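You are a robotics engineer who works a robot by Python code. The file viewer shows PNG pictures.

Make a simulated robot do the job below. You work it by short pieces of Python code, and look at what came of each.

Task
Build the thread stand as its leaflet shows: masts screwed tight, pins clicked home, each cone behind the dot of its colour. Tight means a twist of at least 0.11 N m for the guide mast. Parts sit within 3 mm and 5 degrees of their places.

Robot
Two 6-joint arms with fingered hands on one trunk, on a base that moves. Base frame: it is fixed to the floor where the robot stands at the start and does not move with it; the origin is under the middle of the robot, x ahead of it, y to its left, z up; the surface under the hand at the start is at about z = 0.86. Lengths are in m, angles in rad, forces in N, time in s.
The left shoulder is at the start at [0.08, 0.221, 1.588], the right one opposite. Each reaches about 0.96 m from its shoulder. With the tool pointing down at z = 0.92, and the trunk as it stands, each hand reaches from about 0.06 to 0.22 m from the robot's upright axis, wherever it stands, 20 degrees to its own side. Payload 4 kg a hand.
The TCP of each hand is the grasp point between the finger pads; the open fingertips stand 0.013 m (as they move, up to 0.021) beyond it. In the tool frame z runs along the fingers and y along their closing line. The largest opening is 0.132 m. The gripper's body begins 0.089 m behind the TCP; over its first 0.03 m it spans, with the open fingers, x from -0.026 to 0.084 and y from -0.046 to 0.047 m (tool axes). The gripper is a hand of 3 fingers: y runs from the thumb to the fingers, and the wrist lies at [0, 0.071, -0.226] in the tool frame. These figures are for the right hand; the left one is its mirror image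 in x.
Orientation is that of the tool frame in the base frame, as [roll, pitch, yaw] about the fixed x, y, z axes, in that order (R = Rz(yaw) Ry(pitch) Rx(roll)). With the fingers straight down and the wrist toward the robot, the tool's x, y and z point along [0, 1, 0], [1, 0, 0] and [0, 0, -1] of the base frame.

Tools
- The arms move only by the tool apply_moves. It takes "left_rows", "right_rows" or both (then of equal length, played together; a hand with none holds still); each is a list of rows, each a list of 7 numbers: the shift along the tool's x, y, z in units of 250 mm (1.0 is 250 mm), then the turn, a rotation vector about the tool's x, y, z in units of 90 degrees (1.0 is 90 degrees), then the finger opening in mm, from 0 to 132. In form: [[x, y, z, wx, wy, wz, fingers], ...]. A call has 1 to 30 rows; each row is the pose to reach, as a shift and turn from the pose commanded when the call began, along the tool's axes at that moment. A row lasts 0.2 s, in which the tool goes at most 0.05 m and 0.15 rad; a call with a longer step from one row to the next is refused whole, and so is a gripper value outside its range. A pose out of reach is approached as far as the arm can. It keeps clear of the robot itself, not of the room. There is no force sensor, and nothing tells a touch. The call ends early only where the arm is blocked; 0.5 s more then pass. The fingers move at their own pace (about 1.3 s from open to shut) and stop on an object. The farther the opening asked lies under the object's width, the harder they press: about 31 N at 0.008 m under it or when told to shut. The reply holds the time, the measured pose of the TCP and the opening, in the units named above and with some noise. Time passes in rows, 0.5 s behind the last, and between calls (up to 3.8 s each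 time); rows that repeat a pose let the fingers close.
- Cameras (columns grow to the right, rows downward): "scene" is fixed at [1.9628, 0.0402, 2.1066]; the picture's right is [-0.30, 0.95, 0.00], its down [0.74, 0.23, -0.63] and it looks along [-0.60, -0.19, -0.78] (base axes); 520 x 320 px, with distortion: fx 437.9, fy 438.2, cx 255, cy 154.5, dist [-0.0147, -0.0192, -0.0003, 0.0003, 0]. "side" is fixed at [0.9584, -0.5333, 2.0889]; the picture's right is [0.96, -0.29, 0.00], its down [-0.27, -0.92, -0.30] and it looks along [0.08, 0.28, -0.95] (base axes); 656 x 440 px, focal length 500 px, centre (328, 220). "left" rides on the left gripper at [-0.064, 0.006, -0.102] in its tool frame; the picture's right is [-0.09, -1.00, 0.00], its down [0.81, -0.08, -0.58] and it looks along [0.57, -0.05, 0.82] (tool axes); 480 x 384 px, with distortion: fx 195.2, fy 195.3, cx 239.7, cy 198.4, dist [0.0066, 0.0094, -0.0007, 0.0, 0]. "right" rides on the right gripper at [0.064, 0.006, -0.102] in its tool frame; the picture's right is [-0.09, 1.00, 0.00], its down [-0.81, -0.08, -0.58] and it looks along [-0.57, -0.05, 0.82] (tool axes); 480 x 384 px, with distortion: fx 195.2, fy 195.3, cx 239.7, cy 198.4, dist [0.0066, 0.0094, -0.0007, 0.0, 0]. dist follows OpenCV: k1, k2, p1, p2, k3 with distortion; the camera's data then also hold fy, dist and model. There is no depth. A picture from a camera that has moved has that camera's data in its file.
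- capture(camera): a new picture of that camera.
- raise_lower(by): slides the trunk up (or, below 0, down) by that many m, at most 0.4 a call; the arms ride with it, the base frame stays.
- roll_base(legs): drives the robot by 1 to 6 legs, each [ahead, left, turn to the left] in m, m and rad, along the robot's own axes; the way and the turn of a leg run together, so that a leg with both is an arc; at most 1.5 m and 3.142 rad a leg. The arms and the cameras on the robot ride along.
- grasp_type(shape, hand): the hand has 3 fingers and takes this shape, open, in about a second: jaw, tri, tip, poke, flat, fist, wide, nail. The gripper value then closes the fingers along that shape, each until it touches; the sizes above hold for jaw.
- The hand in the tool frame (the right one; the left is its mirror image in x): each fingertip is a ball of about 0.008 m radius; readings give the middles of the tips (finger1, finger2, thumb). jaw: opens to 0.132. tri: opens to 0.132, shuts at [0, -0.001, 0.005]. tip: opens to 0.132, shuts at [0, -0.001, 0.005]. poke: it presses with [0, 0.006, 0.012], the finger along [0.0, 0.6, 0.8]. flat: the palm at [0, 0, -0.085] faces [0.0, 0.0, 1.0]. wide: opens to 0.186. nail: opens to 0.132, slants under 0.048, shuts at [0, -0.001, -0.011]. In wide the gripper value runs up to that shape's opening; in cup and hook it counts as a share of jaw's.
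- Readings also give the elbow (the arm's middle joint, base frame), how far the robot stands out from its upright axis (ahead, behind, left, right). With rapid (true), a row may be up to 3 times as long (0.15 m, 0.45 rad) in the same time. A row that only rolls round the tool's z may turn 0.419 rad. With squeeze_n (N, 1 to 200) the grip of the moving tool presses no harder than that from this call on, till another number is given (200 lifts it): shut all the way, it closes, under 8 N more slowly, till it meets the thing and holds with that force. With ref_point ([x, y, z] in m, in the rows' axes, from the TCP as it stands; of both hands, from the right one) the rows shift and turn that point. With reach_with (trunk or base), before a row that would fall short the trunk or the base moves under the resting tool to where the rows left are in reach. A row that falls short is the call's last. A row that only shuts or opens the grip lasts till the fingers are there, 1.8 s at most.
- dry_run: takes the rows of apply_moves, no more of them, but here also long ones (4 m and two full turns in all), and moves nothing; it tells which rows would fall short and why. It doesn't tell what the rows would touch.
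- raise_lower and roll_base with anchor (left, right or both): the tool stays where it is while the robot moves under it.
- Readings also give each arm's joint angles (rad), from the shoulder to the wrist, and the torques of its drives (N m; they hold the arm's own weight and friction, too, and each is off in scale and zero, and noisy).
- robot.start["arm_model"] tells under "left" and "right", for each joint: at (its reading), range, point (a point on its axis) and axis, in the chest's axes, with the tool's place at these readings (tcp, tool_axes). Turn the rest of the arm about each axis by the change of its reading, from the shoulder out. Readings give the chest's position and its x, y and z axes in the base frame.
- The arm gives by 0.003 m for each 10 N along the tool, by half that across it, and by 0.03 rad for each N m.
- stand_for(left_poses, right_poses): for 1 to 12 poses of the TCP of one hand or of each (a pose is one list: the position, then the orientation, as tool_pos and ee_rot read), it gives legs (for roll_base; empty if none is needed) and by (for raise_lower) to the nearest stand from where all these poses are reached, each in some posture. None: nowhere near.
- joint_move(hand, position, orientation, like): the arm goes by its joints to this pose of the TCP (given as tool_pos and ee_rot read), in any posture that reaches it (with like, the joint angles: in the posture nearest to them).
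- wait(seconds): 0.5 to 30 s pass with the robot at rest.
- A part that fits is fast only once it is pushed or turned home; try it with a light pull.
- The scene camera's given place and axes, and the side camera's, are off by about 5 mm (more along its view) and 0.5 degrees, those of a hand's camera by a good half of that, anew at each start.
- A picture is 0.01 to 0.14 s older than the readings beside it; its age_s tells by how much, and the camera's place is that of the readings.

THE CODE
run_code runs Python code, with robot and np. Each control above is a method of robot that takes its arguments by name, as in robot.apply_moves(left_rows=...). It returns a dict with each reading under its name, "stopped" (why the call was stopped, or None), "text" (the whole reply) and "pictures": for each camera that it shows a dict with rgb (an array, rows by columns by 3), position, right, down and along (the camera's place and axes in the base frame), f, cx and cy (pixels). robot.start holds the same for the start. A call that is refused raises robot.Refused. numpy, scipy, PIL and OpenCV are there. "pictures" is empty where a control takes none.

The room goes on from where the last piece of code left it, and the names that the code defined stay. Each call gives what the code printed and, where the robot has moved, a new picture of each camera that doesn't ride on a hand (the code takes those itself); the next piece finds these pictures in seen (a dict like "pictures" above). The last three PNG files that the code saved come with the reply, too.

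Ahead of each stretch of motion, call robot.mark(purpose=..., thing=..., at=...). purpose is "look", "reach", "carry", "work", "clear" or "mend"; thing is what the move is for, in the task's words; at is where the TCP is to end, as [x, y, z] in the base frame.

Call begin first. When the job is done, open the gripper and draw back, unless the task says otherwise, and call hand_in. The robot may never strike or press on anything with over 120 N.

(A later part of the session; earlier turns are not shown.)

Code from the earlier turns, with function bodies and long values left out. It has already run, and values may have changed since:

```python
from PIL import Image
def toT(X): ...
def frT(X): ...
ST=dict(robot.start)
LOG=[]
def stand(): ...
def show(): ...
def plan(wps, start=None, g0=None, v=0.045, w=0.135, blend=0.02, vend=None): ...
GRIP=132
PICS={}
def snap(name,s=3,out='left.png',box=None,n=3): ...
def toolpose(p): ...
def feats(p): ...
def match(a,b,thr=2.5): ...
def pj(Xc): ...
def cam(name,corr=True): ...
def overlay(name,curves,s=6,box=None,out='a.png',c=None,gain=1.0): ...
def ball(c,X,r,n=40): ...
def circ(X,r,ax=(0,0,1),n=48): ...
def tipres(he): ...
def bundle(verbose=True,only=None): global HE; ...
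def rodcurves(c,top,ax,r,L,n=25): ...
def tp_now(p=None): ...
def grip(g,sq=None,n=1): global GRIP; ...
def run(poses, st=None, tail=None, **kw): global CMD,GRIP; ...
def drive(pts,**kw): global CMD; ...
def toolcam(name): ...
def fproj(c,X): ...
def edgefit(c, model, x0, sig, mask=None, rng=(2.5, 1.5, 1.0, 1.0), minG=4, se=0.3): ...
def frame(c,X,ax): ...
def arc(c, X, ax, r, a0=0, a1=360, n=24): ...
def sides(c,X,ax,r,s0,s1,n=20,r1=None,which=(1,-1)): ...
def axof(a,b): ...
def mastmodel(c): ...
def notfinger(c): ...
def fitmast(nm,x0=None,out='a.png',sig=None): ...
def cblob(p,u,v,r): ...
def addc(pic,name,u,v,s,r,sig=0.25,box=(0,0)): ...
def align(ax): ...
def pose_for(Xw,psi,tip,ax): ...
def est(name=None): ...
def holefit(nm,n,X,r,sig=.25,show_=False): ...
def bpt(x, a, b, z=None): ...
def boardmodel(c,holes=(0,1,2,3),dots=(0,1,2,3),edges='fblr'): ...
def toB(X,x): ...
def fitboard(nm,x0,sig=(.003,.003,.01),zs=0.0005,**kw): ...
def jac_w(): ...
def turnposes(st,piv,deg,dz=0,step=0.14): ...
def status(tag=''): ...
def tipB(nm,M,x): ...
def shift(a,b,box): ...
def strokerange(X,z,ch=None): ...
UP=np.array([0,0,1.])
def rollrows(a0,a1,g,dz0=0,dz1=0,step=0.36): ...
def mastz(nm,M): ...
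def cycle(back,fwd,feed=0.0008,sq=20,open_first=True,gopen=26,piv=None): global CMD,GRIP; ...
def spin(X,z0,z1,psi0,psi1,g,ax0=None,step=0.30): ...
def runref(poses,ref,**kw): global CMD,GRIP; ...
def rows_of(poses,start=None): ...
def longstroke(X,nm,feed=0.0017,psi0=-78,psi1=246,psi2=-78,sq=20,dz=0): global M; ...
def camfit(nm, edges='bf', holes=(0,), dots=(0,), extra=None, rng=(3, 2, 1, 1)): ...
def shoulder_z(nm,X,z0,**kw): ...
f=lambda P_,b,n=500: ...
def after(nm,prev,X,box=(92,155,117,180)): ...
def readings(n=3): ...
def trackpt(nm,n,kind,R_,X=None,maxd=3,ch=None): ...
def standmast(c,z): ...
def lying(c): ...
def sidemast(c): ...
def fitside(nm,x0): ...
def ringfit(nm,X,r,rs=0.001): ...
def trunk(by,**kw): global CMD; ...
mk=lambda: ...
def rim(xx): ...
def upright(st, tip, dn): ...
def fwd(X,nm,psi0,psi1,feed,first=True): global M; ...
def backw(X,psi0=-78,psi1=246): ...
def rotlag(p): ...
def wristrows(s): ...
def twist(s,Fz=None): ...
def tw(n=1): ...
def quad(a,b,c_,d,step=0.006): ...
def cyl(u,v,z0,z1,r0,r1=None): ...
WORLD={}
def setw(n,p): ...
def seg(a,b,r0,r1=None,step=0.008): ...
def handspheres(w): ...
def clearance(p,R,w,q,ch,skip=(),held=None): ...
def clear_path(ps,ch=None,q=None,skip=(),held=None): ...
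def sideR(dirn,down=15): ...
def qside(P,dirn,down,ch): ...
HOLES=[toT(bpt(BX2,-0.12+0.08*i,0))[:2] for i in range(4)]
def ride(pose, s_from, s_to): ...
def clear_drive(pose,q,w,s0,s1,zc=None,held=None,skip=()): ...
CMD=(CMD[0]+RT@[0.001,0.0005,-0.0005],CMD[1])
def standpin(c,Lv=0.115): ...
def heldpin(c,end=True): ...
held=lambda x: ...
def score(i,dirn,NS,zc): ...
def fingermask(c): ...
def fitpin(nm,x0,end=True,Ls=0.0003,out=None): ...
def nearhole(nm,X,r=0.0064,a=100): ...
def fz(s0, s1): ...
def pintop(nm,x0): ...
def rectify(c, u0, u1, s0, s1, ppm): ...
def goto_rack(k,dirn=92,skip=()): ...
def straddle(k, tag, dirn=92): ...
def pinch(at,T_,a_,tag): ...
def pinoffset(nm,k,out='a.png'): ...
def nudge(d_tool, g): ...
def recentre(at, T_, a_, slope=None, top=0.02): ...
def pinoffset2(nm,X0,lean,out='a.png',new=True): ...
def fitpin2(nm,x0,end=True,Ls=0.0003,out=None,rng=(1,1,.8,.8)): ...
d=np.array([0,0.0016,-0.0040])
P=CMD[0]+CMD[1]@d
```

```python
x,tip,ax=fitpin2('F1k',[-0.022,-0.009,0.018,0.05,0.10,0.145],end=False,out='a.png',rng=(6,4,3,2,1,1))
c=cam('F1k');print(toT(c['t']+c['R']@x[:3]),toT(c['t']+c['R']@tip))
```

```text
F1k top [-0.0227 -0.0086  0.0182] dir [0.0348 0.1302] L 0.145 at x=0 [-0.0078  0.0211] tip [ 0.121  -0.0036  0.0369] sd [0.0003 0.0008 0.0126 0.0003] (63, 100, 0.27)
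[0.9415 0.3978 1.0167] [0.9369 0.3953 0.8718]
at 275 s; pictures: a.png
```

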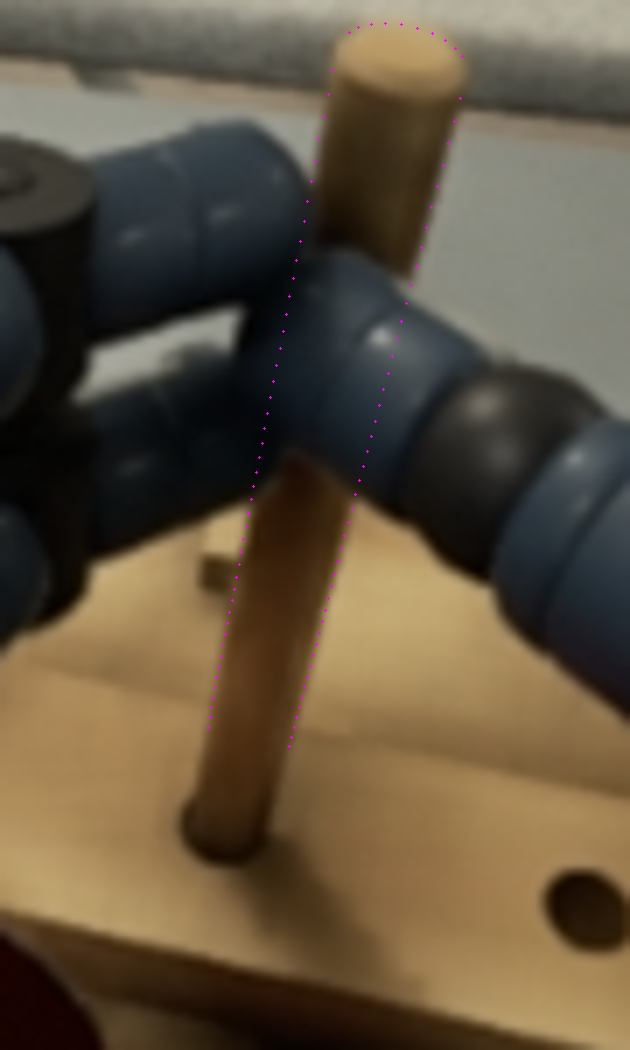

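```python
d=np.array([-0.0015,-0.0079,0.0158]);P=CMD[0]+CMD[1]@d
ps=[(CMD[0]+CMD[1]@np.array([-0.001,-0.002,0]),CMD[1],24),(CMD[0]+CMD[1]@np.array([-0.0015,-0.007,0.004]),CMD[1],24),(P,CMD[1],24)]
print(clear_path(ps,skip=('p3',))[0])
robot.mark(purpose='mend',thing='pin',at=[float(x) for x in P])
run(ps,CMD);status()
snap('F1l',out=None)
x,tip,ax=fitpin2('F1l',[-0.0212,0.0,0.0022,0.035,0.13,0.145],end=False,out='a.png',rng=(3,2,1,1))
```

```text
{'n': 3, 'err': 0.0, 'margin': 0.62, 'q4': 1.53, 'clear': (0.0066, 'red'), 'at': 2}
 psi -178.0 TCP [0.9423 0.3929 0.9958] lag mm [ 1.3 -0.4 -0.4] rot lag [ 0.0013 -0.007  -0.0038] tau [7.04, -0.01, -0.14, -0.24] w 0.0235 tips [[-11.5, 19.4, 5.8], [12.8, 19.7, 6.7], [-0.8, -21.6, 2.8]]
F1l top [-0.0226 -0.0011  0.0035] dir [0.0472 0.12  ] L 0.145 at x=0 [-0.      0.0062] tip [0.1212 0.0057 0.0208] sd [0.0002 0.0006 0.0105 0.0003] (100, 100, 0.18)
at 276 s; pictures: scene, side, a.png
```

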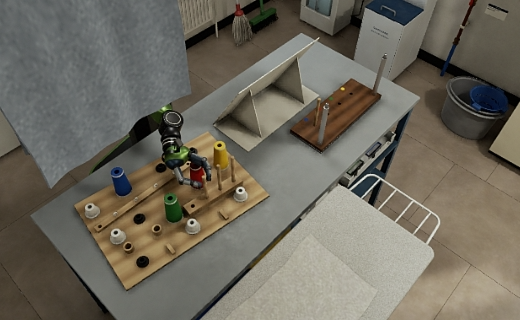

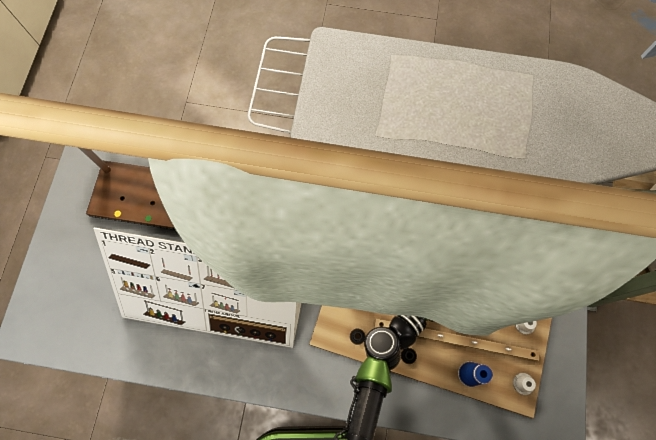

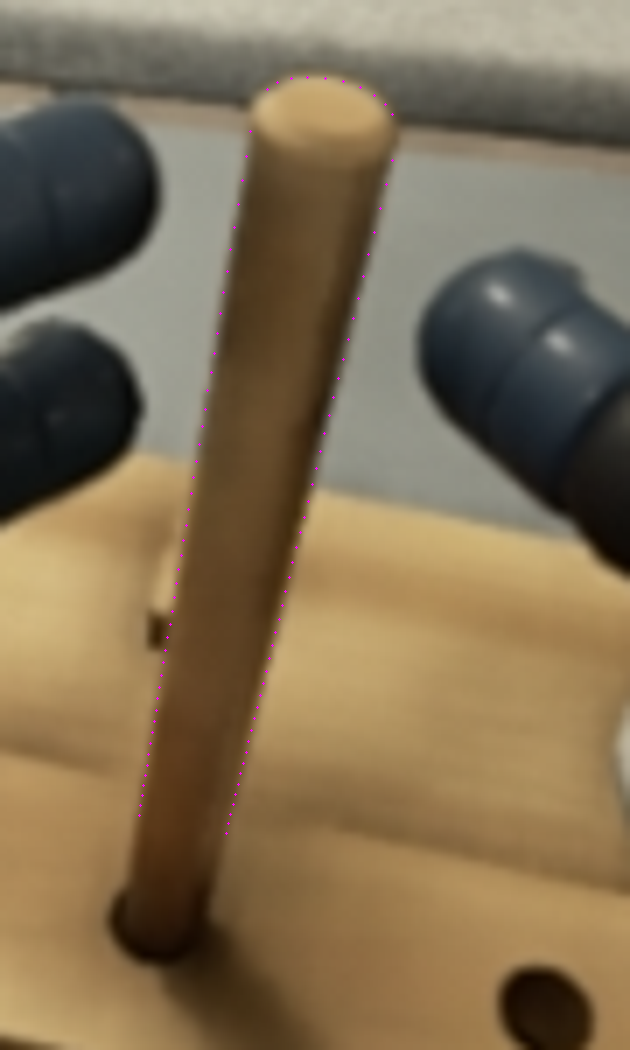

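```python
P=CMD[0]+CMD[1]@np.array([0,0,0.0011])
robot.mark(purpose='reach',thing='pin',at=[float(x) for x in P])
run([(P,CMD[1],24)],CMD,tail=0,squeeze_n=6);status()
snap('F1m',out=None)
x,tip,ax=fitpin2('F1m',[-0.0226,0.0,0.002,0.035,0.13,0.145],end=False,out='a.png',rng=(3,2,1,1))
```

```text
psi -178.0 TCP [0.9423 0.3955 0.9953] lag mm [ 1.4  1.1 -0.7] rot lag [ 0.0013 -0.007  -0.0038] tau [7.12, -0.03, -0.03, -0.14] w 0.0063 tips [[-11.6, 10.2, 5.0], [11.9, 12.1, 6.4], [0.0, -11.8, 4.0]]
F1m top [-0.0219 -0.0011  0.0003] dir [0.0454 0.1203] L 0.145 at x=0 [-0.0001  0.0029] tip [0.1219 0.0054 0.0176] sd [0.0002 0.0006 0.0106 0.0003] (93, 100, 0.21)
at 278 s; pictures: scene, side, a.png
```

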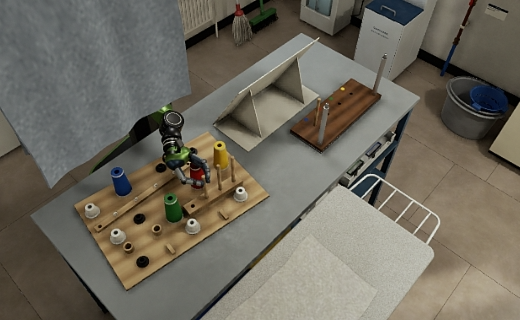

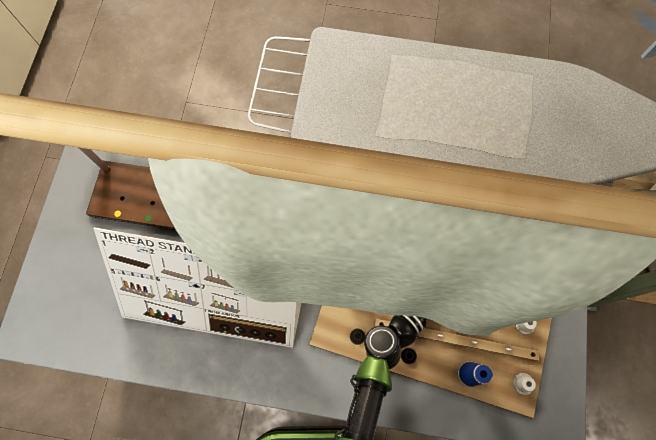

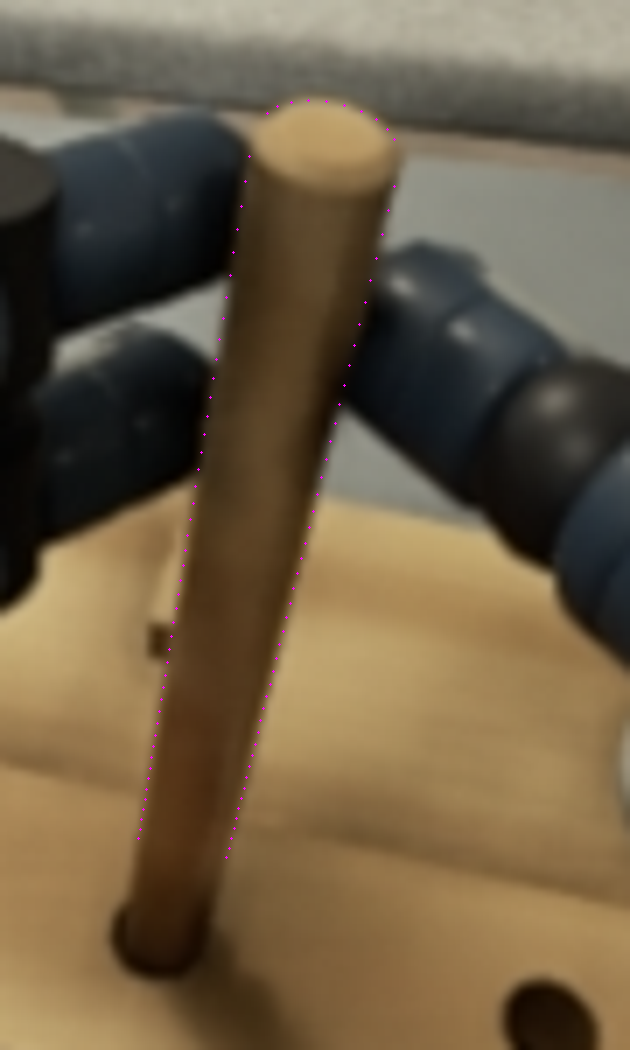

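```python
P=CMD[0]+0.008*UP
robot.mark(purpose='carry',thing='pin',at=[float(x) for x in P])
run([(P,CMD[1],0)],CMD);status();print(ST['clock'])
snap('F1n',out=None)
x,tip,ax=fitpin2('F1n',x,end=False,out='a.png',rng=(2,1.5,1,1))
print(ST['text'])
```

```text
psi -178.0 TCP [0.943  0.3935 1.0031] lag mm [ 2.1 -0.9 -0.9] rot lag [ 0.0013 -0.007  -0.0038] tau [7.28, 0.0, -0.11, -0.19] w 0.0034 tips [[-13.0, 5.8, 2.9], [12.1, 5.5, 4.2], [0.1, -5.5, 2.3]]
278.4
F1n top [-0.023   0.0002  0.0003] dir [0.0181 0.0829] L 0.145 at x=0 [0.0006 0.0023] tip [0.1215 0.0028 0.0123] sd [0.0003 0.0009 0.0149 0.0003] (35, 100, 0.52)
clock: 278.4
left_tool_pos: [1.2421, -0.3425, 1.0031]
left_ee_rot: [-3.136, 1.425, -1.993]
left_grip_width: 0.0034
left_shape: jaw
left_fingertips: [[-0.013, 0.0058, 0.0029], [0.0121, 0.0055, 0.0042], [0.0001, -0.0055, 0.0023]]
left_joint angles: [1.241, -0.239, 0.0, 1.562, 1.784, -0.531, -0.211]
left_joint torques: [2.65, 5.05, -0.47, 7.28, 0.0, -0.11, -0.19]
left_elbow: [0.8954, -0.7761, 1.1597]
right_tool_pos: [1.285, -1.3922, 0.9279]
right_ee_rot: [-3.14, 0.002, 1.289]
right_grip_width: 0.1321
right_shape: jaw
right_fingertips: [[0.012, 0.0744, 0.0046], [-0.0118, 0.0741, 0.0056], [0.0001, -0.0754, 0.0039]]
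right_joint angles: [0.15, 0.724, 0.0, 0.606, -0.106, -2.019, -0.161]
right_joint torques: [-0.16, 20.35, -0.25, 5.12, -0.09, -0.56, 0.01]
right_elbow: [1.0573, -1.2785, 1.2757]
left joints allow a turn about the tool's z of: [4.887, -0.698]
trunk travel left (down, up): [-0.783, 0.057]
robot x, y, heading: [0.7888, -0.9247, -0.284]
stands out: [0.735, 0.29, 0.705, 0.355]
chest position: [0.7932, -0.9277, 1.5301]
chest axes: [[0.9608, -0.2771, -0.0022], [0.2771, 0.9608, -0.0001], [0.0021, -0.0005, 1.0]]
at 279 s; pictures: scene, side, a.png
```

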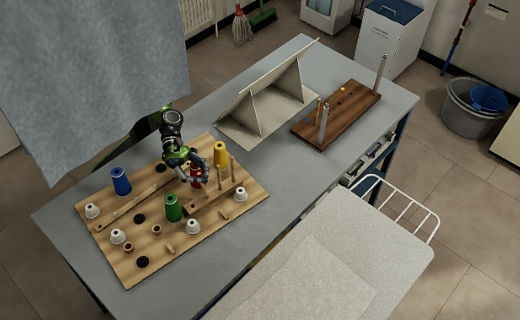

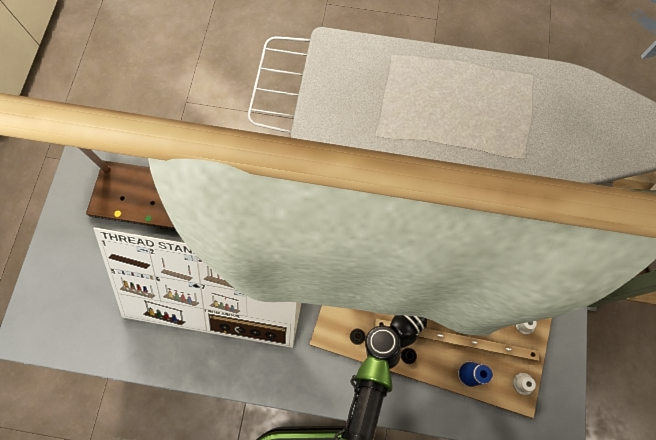

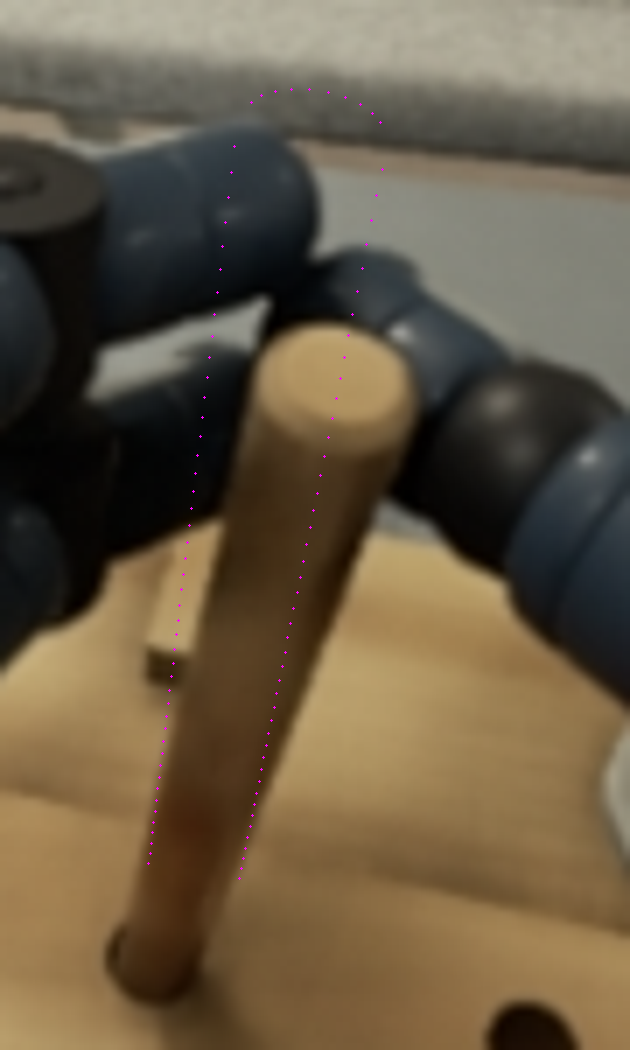

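```python
x=[-0.0215,0.0013,-0.002,-0.015,0.2876,0.145]
for k in ['E3','E4','E5','E6','E7','E8','E9','E10','E11','E12']:
    x,tip,ax=fitpin2(k,x,end=False,rng=(2,1.5,1,1));c=cam(k);print('    ',PICS[k]['st']['clock'],toT(c['t']+c['R']@x[:3]),toT(c['t']))
c=cam('E2');print(toT(c['t']),c['R'][2])
x,tip,ax=fitpin2('E2',[-0.021,0.0,-0.002,0,0.27,0.145],end=False,rng=(5,3,2,1.5,1,1),out='a.png');print(toT(c['t']+c['R']@x[:3]))
print(set(l['left_shape'] for l in LOG if 'left_shape' in l))
ims=[]
for k in ['E3','F1i','F1m','F1l']:
    ims.append(np.array(Image.fromarray(np.clip(255*(PICS[k]['rgb']/255.)**0.6,0,255).astype(np.uint8)).crop((195,145,305,225)).resize((770,560),Image.BICUBIC)))
Image.fromarray(np.vstack([np.hstack(ims[:2]),np.hstack(ims[2:])])).save('b.png')
```

```text
E3 top [-0.0216  0.0013 -0.0022] dir [-0.015   0.2918] L 0.145 at x=0 [0.001  0.0041] tip [ 0.1176 -0.0008  0.0384] sd [0.0003 0.0006 0.0102 0.0003] (84, 100, 0.2)
     236.2 [0.99   0.3833 1.0152] [0.9914 0.38   0.9938]
E4 top [-0.0216  0.0011 -0.0025] dir [-0.009  0.298] L 0.145 at x=0 [0.001 0.004] tip [ 0.1173 -0.0001  0.0389] sd [0.0003 0.0006 0.0102 0.0003] (82, 100, 0.21)
     237.2 [0.9914 0.3826 1.0292] [0.9926 0.3795 1.0076]
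E5 top [-0.0207  0.0008 -0.0035] dir [-0.0353  0.3709] L 0.145 at x=0 [0.0001 0.0042] tip [ 0.1152 -0.004   0.0469] sd [0.0003 0.0007 0.0104 0.0003] (73, 100, 0.23)
     246.1 [0.4281 0.4292 1.1577] [0.4269 0.4274 1.1368]
E6 top [-0.021   0.0008 -0.0042] dir [-0.0284  0.3472] L 0.145 at x=0 [0.0002 0.0031] tip [ 0.1159 -0.0031  0.0433] sd [0.0003 0.0007 0.0102 0.0003] (76, 100, 0.24)
     247.6 [0.4237 0.4373 1.0391] [0.4216 0.4358 1.0178]
E7 top [-0.0215  0.0007 -0.005 ] dir [-0.0269  0.3415] L 0.145 at x=0 [0.0002 0.0024] tip [ 0.1156 -0.003   0.0419] sd [0.0003 0.0007 0.01   0.0003] (75, 100, 0.2)
     249.2 [0.4243 0.4377 1.0228] [0.4222 0.4364 1.0008]
E8 top [-0.0218  0.0008 -0.0052] dir [-0.0311  0.3434] L 0.145 at x=0 [0.0001 0.0023] tip [ 0.1152 -0.0035  0.0418] sd [0.0003 0.0007 0.0101 0.0003] (74, 100, 0.23)
     250.1 [0.4234 0.4366 1.0205] [0.4216 0.4355 0.9982]
E9 top [-0.0222  0.001  -0.0056] dir [-0.0344  0.3464] L 0.145 at x=0 [0.0002 0.0021] tip [ 0.1148 -0.0037  0.0418] sd [0.0003 0.0006 0.0099 0.0003] (77, 100, 0.21)
     251.0 [0.4234 0.4354 1.016 ] [0.4219 0.4344 0.9932]
E10 top [-0.0235  0.0035 -0.0063] dir [-0.0754  0.3153] L 0.145 at x=0 [0.0018 0.0011] tip [ 0.1144 -0.0069  0.0371] sd [0.0003 0.0007 0.0106 0.0003] (74, 100, 0.22)
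     252.0 [0.4233 0.4419 1.0156] [0.4233 0.4389 0.9911]
E11 top [-0.0232  0.0033 -0.0079] dir [-0.0517  0.3268] L 0.145 at x=0 [ 0.0021 -0.0004] tip [ 0.1145 -0.0038  0.0371] sd [0.0002 0.0006 0.0097 0.0003] (78, 100, 0.23)
     252.9 [0.4232 0.439  1.0163] [0.4241 0.4367 0.9917]
E12 top [-0.023   0.0032 -0.0087] dir [-0.0461  0.3581] L 0.145 at x=0 [ 0.0021 -0.0004] tip [ 0.1134 -0.0031  0.0402] sd [0.0003 0.0006 0.0095 0.0003] (76, 100, 0.22)
     253.5 [0.4222 0.4389 1.0162] [0.4237 0.437  0.9915]
[0.9872 0.3791 0.9945] [-0.966   0.0039 -0.2583]
E2 top [-0.0226 -0.0036 -0.0007] dir [-0.007   0.2843] L 0.145 at x=0 [-0.0037  0.0057] tip [ 0.1169 -0.0045  0.0389] sd [0.0002 0.0006 0.01   0.0003] (100, 100, 0.14)
[0.9906 0.3843 1.0165]
{'jaw'}
at 279 s; pictures: a.png, b.png
```

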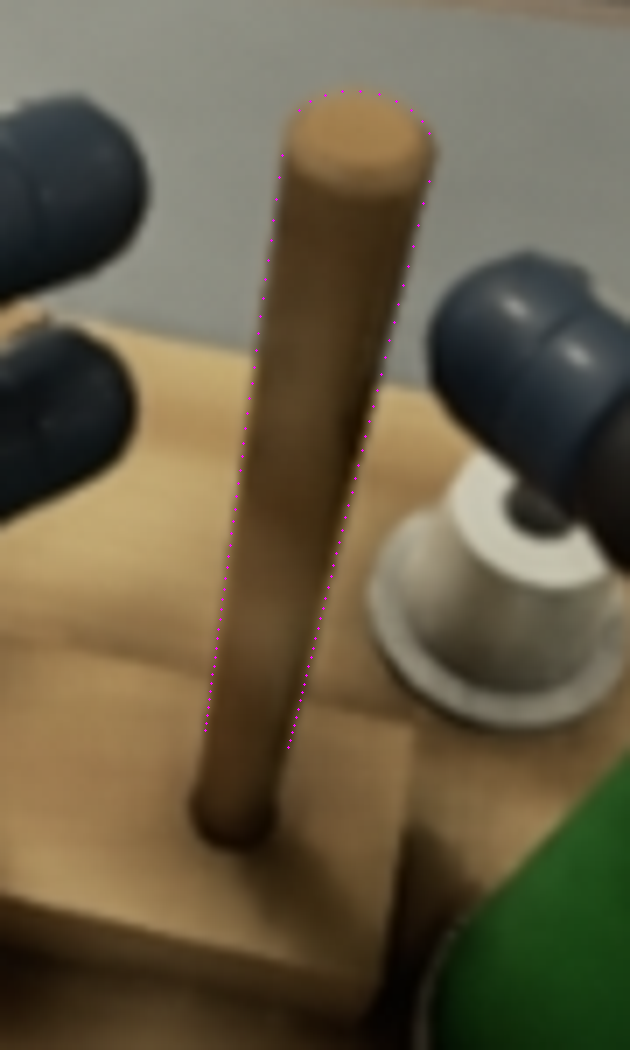

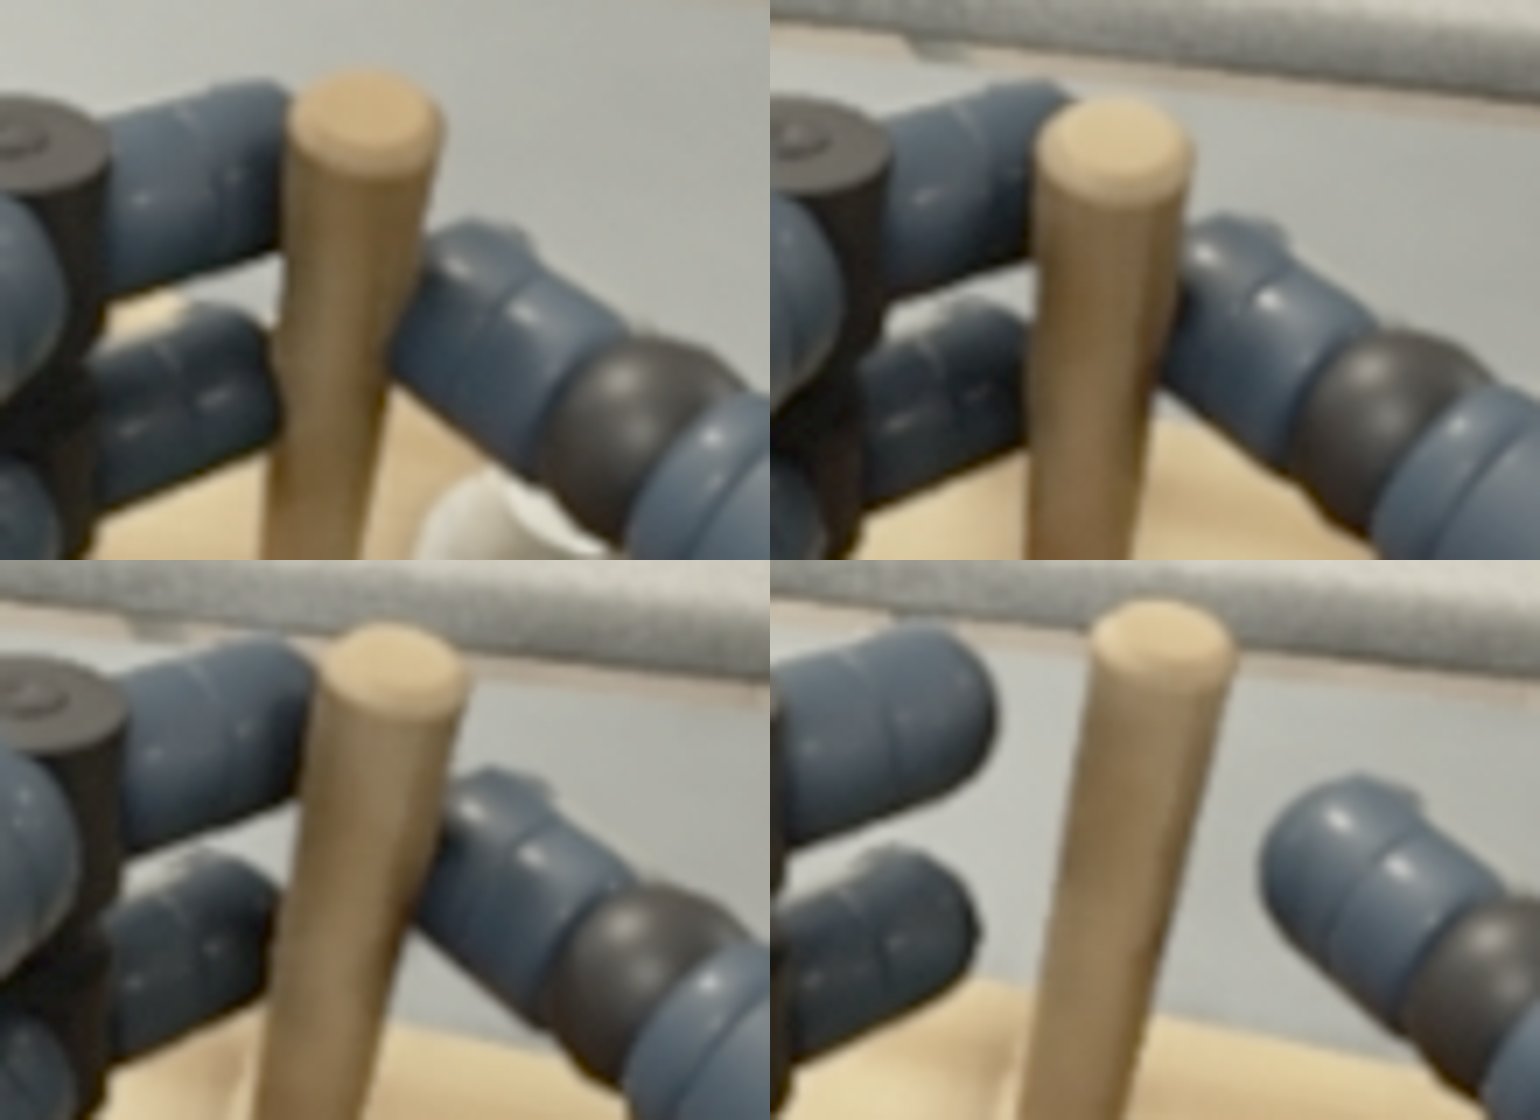

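```python
x,tip,ax=fitpin2('F1n',[-0.0125,-0.002,-0.016,0.04,0.22,0.145],end=False,out='a.png',rng=(8,6,4,3,2,1,1))
x,tip,ax=fitpin2('F1n',x,end=False,out='a.png',rng=(3,2,1,1))
c=cam('F1n');print(toT(c['t']+c['R']@x[:3]),toT(c['t']+c['R']@tip))
```

```text
F1n top [-0.0109 -0.0025 -0.0181] dir [0.0621 0.2634] L 0.145 at x=0 [-0.0018 -0.0153] tip [0.1291 0.0062 0.0187] sd [0.0003 0.0005 0.0081 0.0003] (97, 100, 0.23)
F1n top [-0.0112 -0.0024 -0.0187] dir [0.0606 0.2721] L 0.145 at x=0 [-0.0017 -0.0157] tip [0.1285 0.0061 0.0193] sd [0.0003 0.0005 0.0079 0.0003] (97, 100, 0.22)
[0.9453 0.3774 1.0165] [0.9365 0.3945 0.8728]
at 279 s; pictures: a.png
```

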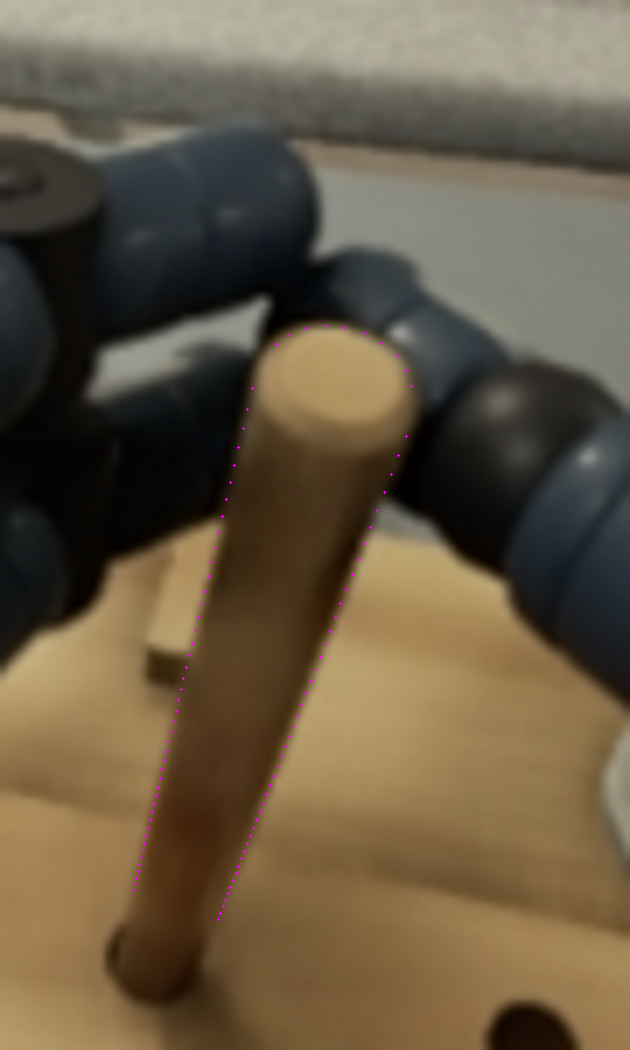

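```python
d=np.array([0.0085,-0.0012,-0.0170]);P=CMD[0]+CMD[1]@d
ps=[(CMD[0],CMD[1],24),(CMD[0]+CMD[1]@(d*0.6),CMD[1],24),(P,CMD[1],24)]
print(clear_path(ps,skip=('p3',))[0])
robot.mark(purpose='mend',thing='pin',at=[float(x) for x in P])
run(ps,CMD,squeeze_n=200);status()
snap('F1o',out=None)
x,tip,ax=fitpin2('F1o',[-0.0205,-0.001,-0.001,0.055,0.26,0.145],end=False,out='a.png',rng=(5,3,2,1,1))
c=cam('F1o');print(toT(c['t']+c['R']@x[:3]),toT(c['t']+c['R']@tip))
```

```text
{'n': 3, 'err': 0.0, 'margin': 0.64, 'q4': 1.56, 'clear': (0.0071, 'red'), 'at': 2}
 psi -177.9 TCP [0.9428 0.3772 0.9975] lag mm [-0.   0.7 -0.6] rot lag [ 0.0013 -0.007  -0.0028] tau [7.24, 0.1, -0.02, -0.28] w 0.0244 tips [[-12.5, 19.7, 5.2], [11.5, 20.8, 5.4], [-0.2, -20.5, 4.4]]
F1o top [-0.0221 -0.0029 -0.0002] dir [0.0715 0.2632] L 0.145 at x=0 [-0.0013  0.0056] tip [0.1178 0.0071 0.0366] sd [0.0002 0.0006 0.0101 0.0003] (97, 100, 0.19)
[0.946  0.379  1.0193] [0.9358 0.3948 0.8755]
at 280 s; pictures: scene, side, a.png
```

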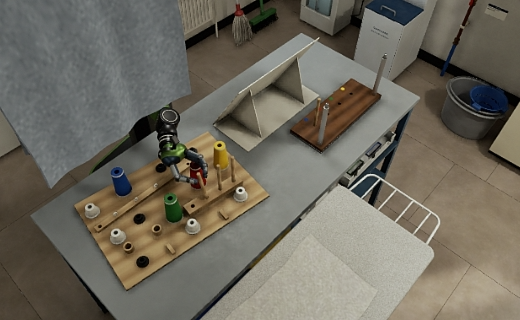

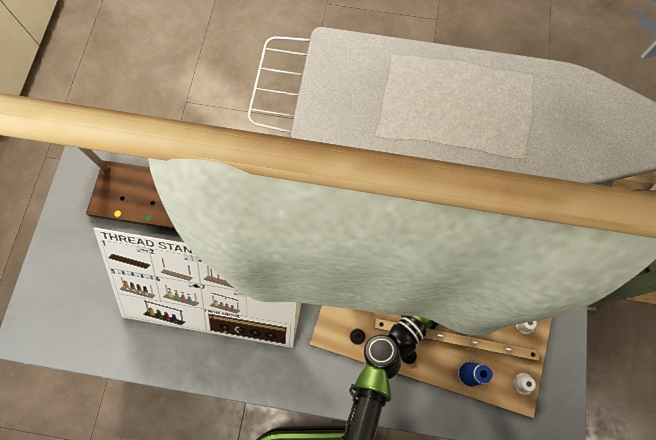

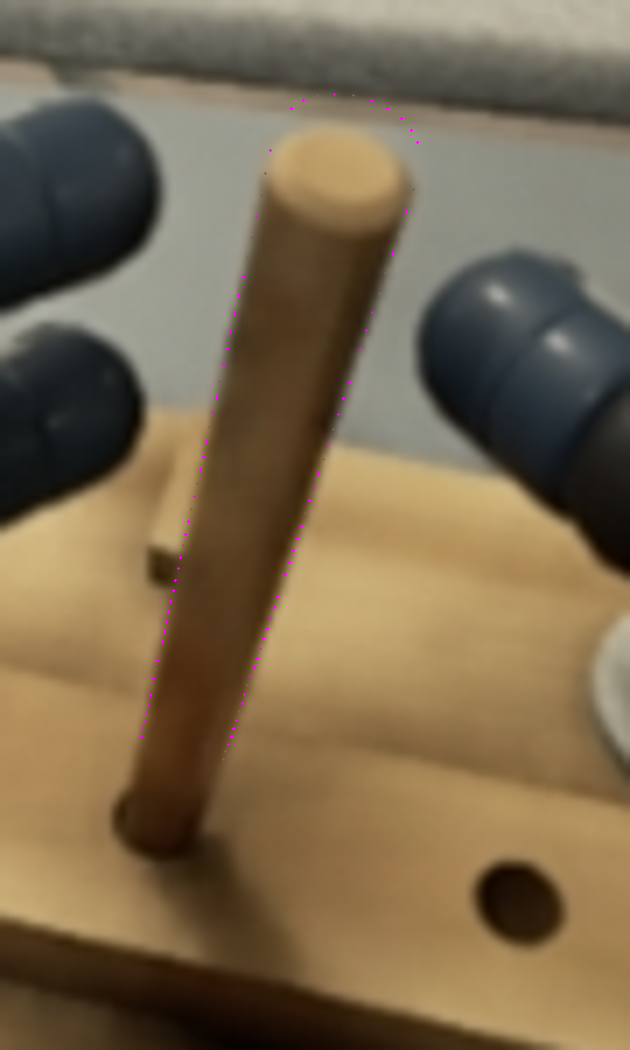

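```python
x,tip,ax=fitpin2('F1o',[-0.0195,-0.0028,-0.0005,0.07,0.265,0.145],end=False,out='a.png',rng=(1.2,1,1,.8))
x,tip,ax=fitpin2('F1o',x,end=False,out='a.png',rng=(1,1,.8))
c=cam('F1o');print(toT(c['t']+c['R']@x[:3]),toT(c['t']+c['R']@tip))
```

```text
F1o top [-0.0197 -0.0027  0.0003] dir [0.071  0.2661] L 0.145 at x=0 [-0.0013  0.0055] tip [0.1201 0.0072 0.0375] sd [0.0002 0.0006 0.0101 0.0003] (95, 100, 0.14)
F1o top [-0.0196 -0.0027  0.0005] dir [0.0714 0.2628] L 0.145 at x=0 [-0.0013  0.0057] tip [0.1203 0.0073 0.0373] sd [0.0002 0.0006 0.0101 0.0003] (95, 100, 0.15)
[0.9459 0.3794 1.0167] [0.9356 0.3951 0.8729]
at 280 s; pictures: a.png
```

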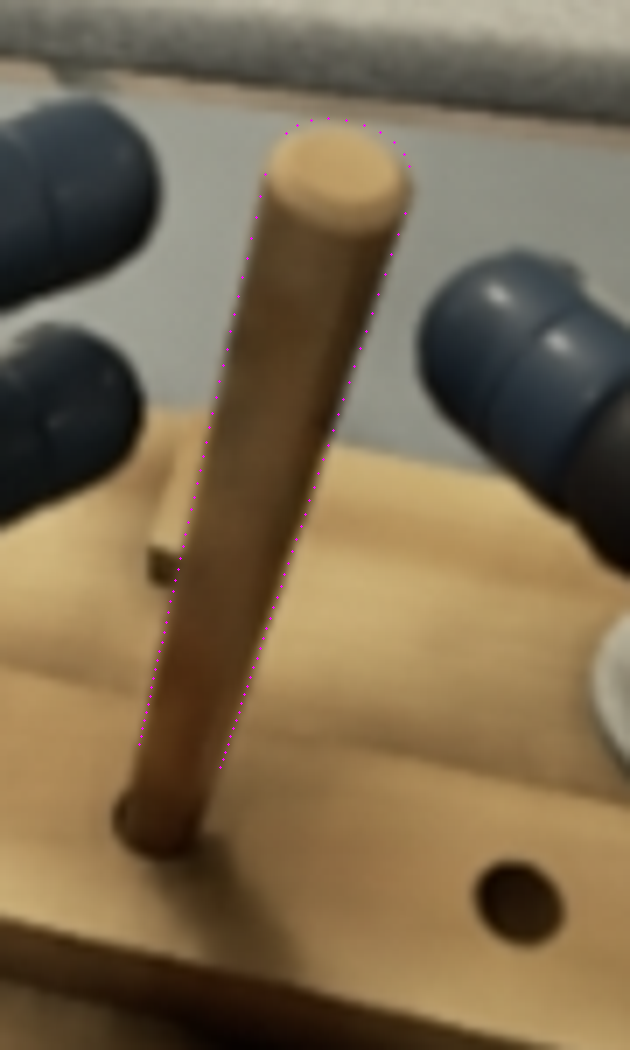

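```python
robot.mark(purpose='reach',thing='pin',at=[float(x) for x in CMD[0]])
grip(6.5);status();snap('F1p',out=None)
x,tip,ax=fitpin2('F1p',[-0.0192,-0.001,-0.001,0.06,0.27,0.145],end=False,out='a.png',rng=(1.5,1.2,1,.8))
```

```text
psi -177.9 TCP [0.9447 0.3762 0.9967] lag mm [ 1.9 -0.2 -1.4] rot lag [ 0.0013 -0.0052 -0.0017] tau [6.44, -0.02, -0.22, -0.16] w 0.0117 tips [[-12.0, 9.8, 4.2], [12.0, 11.9, 3.7], [-0.5, -12.1, 2.6]]
F1p top [-0.0189 -0.0013 -0.0012] dir [0.0586 0.2791] L 0.145 at x=0 [-0.0002  0.004 ] tip [0.1206 0.0069 0.0377] sd [0.0003 0.0006 0.0103 0.0003] (80, 100, 0.15)
at 281 s; pictures: scene, side, a.png
```

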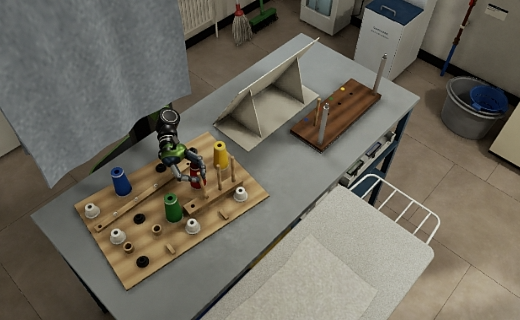

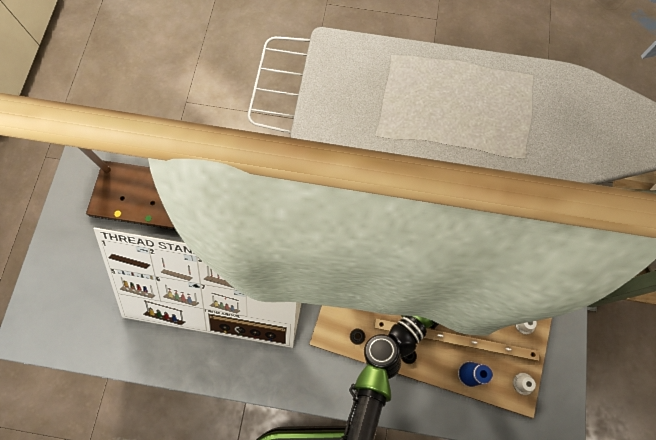

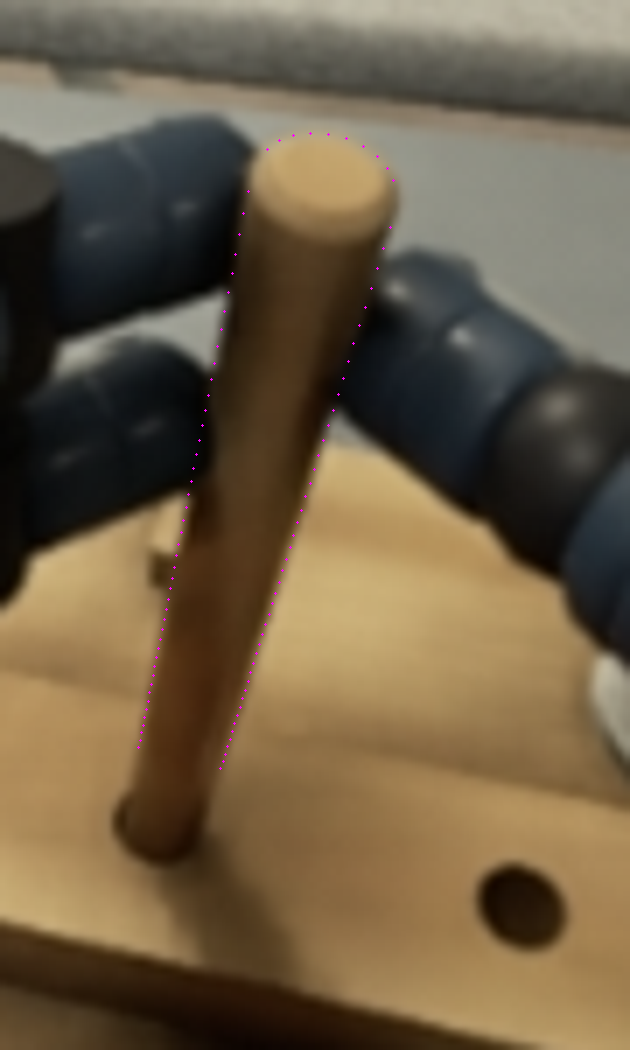

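```python
XP=x.copy();WORLD.pop('p3',None)
zc=ST['chest position'][2]
res=[]
for dirn in (25,30,35,40,45):
    for u in (-0.02,0.02,0.06,0.10,0.14):
        for hd in (10,):
            s=score(2,dirn,(u,-0.325,hd),zc)
            if s: print(dirn,u,hd,s)
```

```text
25 -0.02 10 {'n': 8, 'err': 0.0, 'margin': 0.3, 'q4': 0.62, 'clear': (0.0239, 'mast1:arm'), 'at': 0}
25 0.02 10 {'n': 8, 'err': 0.0, 'margin': 0.22, 'q4': 0.67, 'clear': (0.0239, 'mast1:arm'), 'at': 0}
25 0.06 10 {'n': 8, 'err': 0.0, 'margin': 0.15, 'q4': 0.7, 'clear': (0.0239, 'mast1:arm'), 'at': 0}
25 0.1 10 {'n': 8, 'err': 0.0, 'margin': 0.07, 'q4': 0.7, 'clear': (0.0239, 'mast1:arm'), 'at': 0}
25 0.14 10 {'n': 8, 'err': 0.0, 'margin': -0.0, 'q4': 0.67, 'clear': (0.0239, 'mast1:arm'), 'at': 0}
30 -0.02 10 {'n': 8, 'err': 0.0, 'margin': 0.39, 'q4': 0.77, 'clear': (0.0327, 'leaflet'), 'at': 4}
30 0.02 10 {'n': 8, 'err': 0.0, 'margin': 0.31, 'q4': 0.82, 'clear': (0.0327, 'leaflet'), 'at': 4}
30 0.06 10 {'n': 8, 'err': 0.0, 'margin': 0.23, 'q4': 0.84, 'clear': (0.0327, 'leaflet'), 'at': 4}
30 0.1 10 {'n': 8, 'err': 0.0, 'margin': 0.16, 'q4': 0.84, 'clear': (0.0327, 'leaflet'), 'at': 4}
30 0.14 10 {'n': 8, 'err': 0.0, 'margin': 0.08, 'q4': 0.82, 'clear': (0.0327, 'leaflet'), 'at': 4}
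35 -0.02 10 {'n': 8, 'err': 0.0, 'margin': 0.48, 'q4': 0.89, 'clear': (0.0241, 'leaflet'), 'at': 4}
35 0.02 10 {'n': 8, 'err': 0.0, 'margin': 0.4, 'q4': 0.93, 'clear': (0.0241, 'leaflet'), 'at': 4}
35 0.06 10 {'n': 8, 'err': 0.0, 'margin': 0.32, 'q4': 0.95, 'clear': (0.0241, 'leaflet'), 'at': 4}
35 0.1 10 {'n': 8, 'err': 0.0, 'margin': 0.24, 'q4': 0.95, 'clear': (0.0241, 'leaflet'), 'at': 4}
35 0.14 10 {'n': 8, 'err': 0.0, 'margin': 0.16, 'q4': 0.94, 'clear': (0.0241, 'leaflet'), 'at': 4}
40 -0.02 10 {'n': 8, 'err': 0.0, 'margin': 0.58, 'q4': 0.98, 'clear': (0.0169, 'leaflet'), 'at': 4}
40 0.02 10 {'n': 8, 'err': 0.0, 'margin': 0.5, 'q4': 1.02, 'clear': (0.0169, 'leaflet'), 'at': 4}
40 0.06 10 {'n': 8, 'err': 0.0, 'margin': 0.42, 'q4': 1.04, 'clear': (0.0169, 'leaflet'), 'at': 4}
40 0.1 10 {'n': 8, 'err': 0.0, 'margin': 0.33, 'q4': 1.05, 'clear': (0.0169, 'leaflet'), 'at': 4}
40 0.14 10 {'n': 8, 'err': 0.0, 'margin': 0.25, 'q4': 1.04, 'clear': (0.0169, 'leaflet'), 'at': 4}
45 -0.02 10 {'n': 8, 'err': 0.0, 'margin': 0.68, 'q4': 1.05, 'clear': (0.0089, 'leaflet'), 'at': 3}
45 0.02 10 {'n': 8, 'err': 0.0, 'margin': 0.6, 'q4': 1.09, 'clear': (0.0089, 'leaflet'), 'at': 3}
45 0.06 10 {'n': 8, 'err': 0.0, 'margin': 0.51, 'q4': 1.12, 'clear': (0.0089, 'leaflet'), 'at': 3}
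45 0.1 10 {'n': 8, 'err': 0.0, 'margin': 0.43, 'q4': 1.13, 'clear': (0.0089, 'leaflet'), 'at': 3}
45 0.14 10 {'n': 8, 'err': 0.0, 'margin': 0.34, 'q4': 1.12, 'clear': (0.0089, 'leaflet'), 'at': 3}
at 281 s; pictures: none, as the robot has not moved
```

```python
def pinR(dirn,x):
    ax=np.array([1,x[3],x[4]]);ax/=np.linalg.norm(ax)
    return upright((None,sideR(dirn,15)),None,ax),ax
def plan_lift(i,dirn,NS,x,zt=1.185):
    R,ax=pinR(dirn,x);s0=stand();H=np.array(HOLES[i])
    tipT=np.array(x[:3])+ax*0.145
    Pend=frT([H[0],H[1]-0.006,zt]);
    hov=ride((Pend,R),NS,s0);a=CMD[1]@ax
    w1=(CMD[0]-a*0.028,CMD[1],GRIP);w2=(CMD[0]-a*0.03+UP*0.11,CMD[1],GRIP)
    ps=plan([w1],start=CMD,v=0.02)[:-1]+plan([w2,(*hov,GRIP)],start=w1[:2],blend=0.03)
    info,q=clear_path(ps[4:],held=held(x),skip=('rack',));cd=clear_drive(hov,q,GRIP,s0,NS,held=held(x));print(info,cd,toT(hov[0]))
    return ps,hov
NS=(0.04,-0.325,10)
ps,hov=plan_lift(2,32,NS,XP)
for p,R,g in ps: print(toT(p))
```

```text
{'n': 10, 'err': 0.0, 'margin': 0.32, 'q4': 1.59, 'clear': (0.0444, 'p2'), 'at': 0} (0.0366, 'q4', np.float64(0.92)) [1.1002 0.4267 1.185 ]
[0.9433 0.3755 1.0057]
[0.9442 0.3738 1.0196]
[0.9447 0.3729 1.0485]
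[0.9447 0.3729 1.0898]
[0.9468 0.3735 1.1309]
[0.9647 0.3797 1.1438]
[0.9829 0.386  1.1494]
[1.0011 0.3923 1.1549]
[1.0193 0.3986 1.1604]
[1.0374 0.4049 1.1659]
[1.0556 0.4113 1.1715]
[1.0738 0.4176 1.177 ]
[1.092  0.4239 1.1825]
[1.1002 0.4267 1.185 ]
at 281 s; pictures: none, as the robot has not moved
```

```python
robot.mark(purpose='carry',thing='pin',at=[float(v) for v in frT([*HOLES[2],0.995])])
run(ps,CMD);status();snap('F1q',out=None)
x,tip,ax=fitpin2('F1q',XP,end=True,out='b.png',rng=(3,2,1,1))
ok=ST['left_grip_width']>0.009 and abs(x[4]-XP[4])<0.1
if ok:
    drive([NS]);status();show();snap('F1r',s=2,out='left.png')
    x,tip,ax=fitpin2('F1r',x,end=True,out='a.png',rng=(3,2,1,1))
```

```text
psi 121.9 TCP [1.1017 0.4267 1.1862] lag mm [ 1.5 -0.1  1.2] rot lag [ 0.0004 -0.0038 -0.0062] tau [7.1, 0.61, 0.7, -0.21] w 0.0106 tips [[-12.0, 9.8, 4.2], [12.0, 11.9, 3.7], [0.5, -11.3, 2.0]]
F1q top [-0.0178 -0.     -0.0033] dir [0.0222 0.2966] L 0.145 at x=0 [0.0003 0.0019] tip [0.1212 0.003  0.0379] sd [0.0003 0.0008 0.0064 0.0003] (36, 110, 0.57)
 psi 122.3 TCP [0.3351 0.426  1.187 ] lag mm [0. 0. 0.] rot lag [0. 0. 0.] tau [6.72, 0.67, 0.55, -0.21] w 0.0106 tips [[-12.9, 8.5, 4.4], [12.3, 10.8, 4.2], [0.0, -12.2, 3.2]]
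t 288.9 TCP(T) [0.3351 0.426  1.187 ] psi 122.3 z(T) [ 0.8236  0.5034 -0.2612] grip 0.0106 stand [ 0.039 -0.335 10.404] chest z 1.5302
  q [1.309, 0.267, 0.0, 1.602, 1.436, -1.698, 0.497] tau [1.6, 15.06, -0.5, 6.72, 0.67, 0.55, -0.21]
F1r top [-0.0177  0.0005 -0.0044] dir [-0.0149  0.3722] L 0.1449 at x=0 [0.0003 0.0022] tip [ 0.1181 -0.0015  0.0461] sd [0.0003 0.0006 0.0035 0.0003] (94, 110, 0.34)
at 289 s; pictures: scene, side, b.png, left.png, a.png
```

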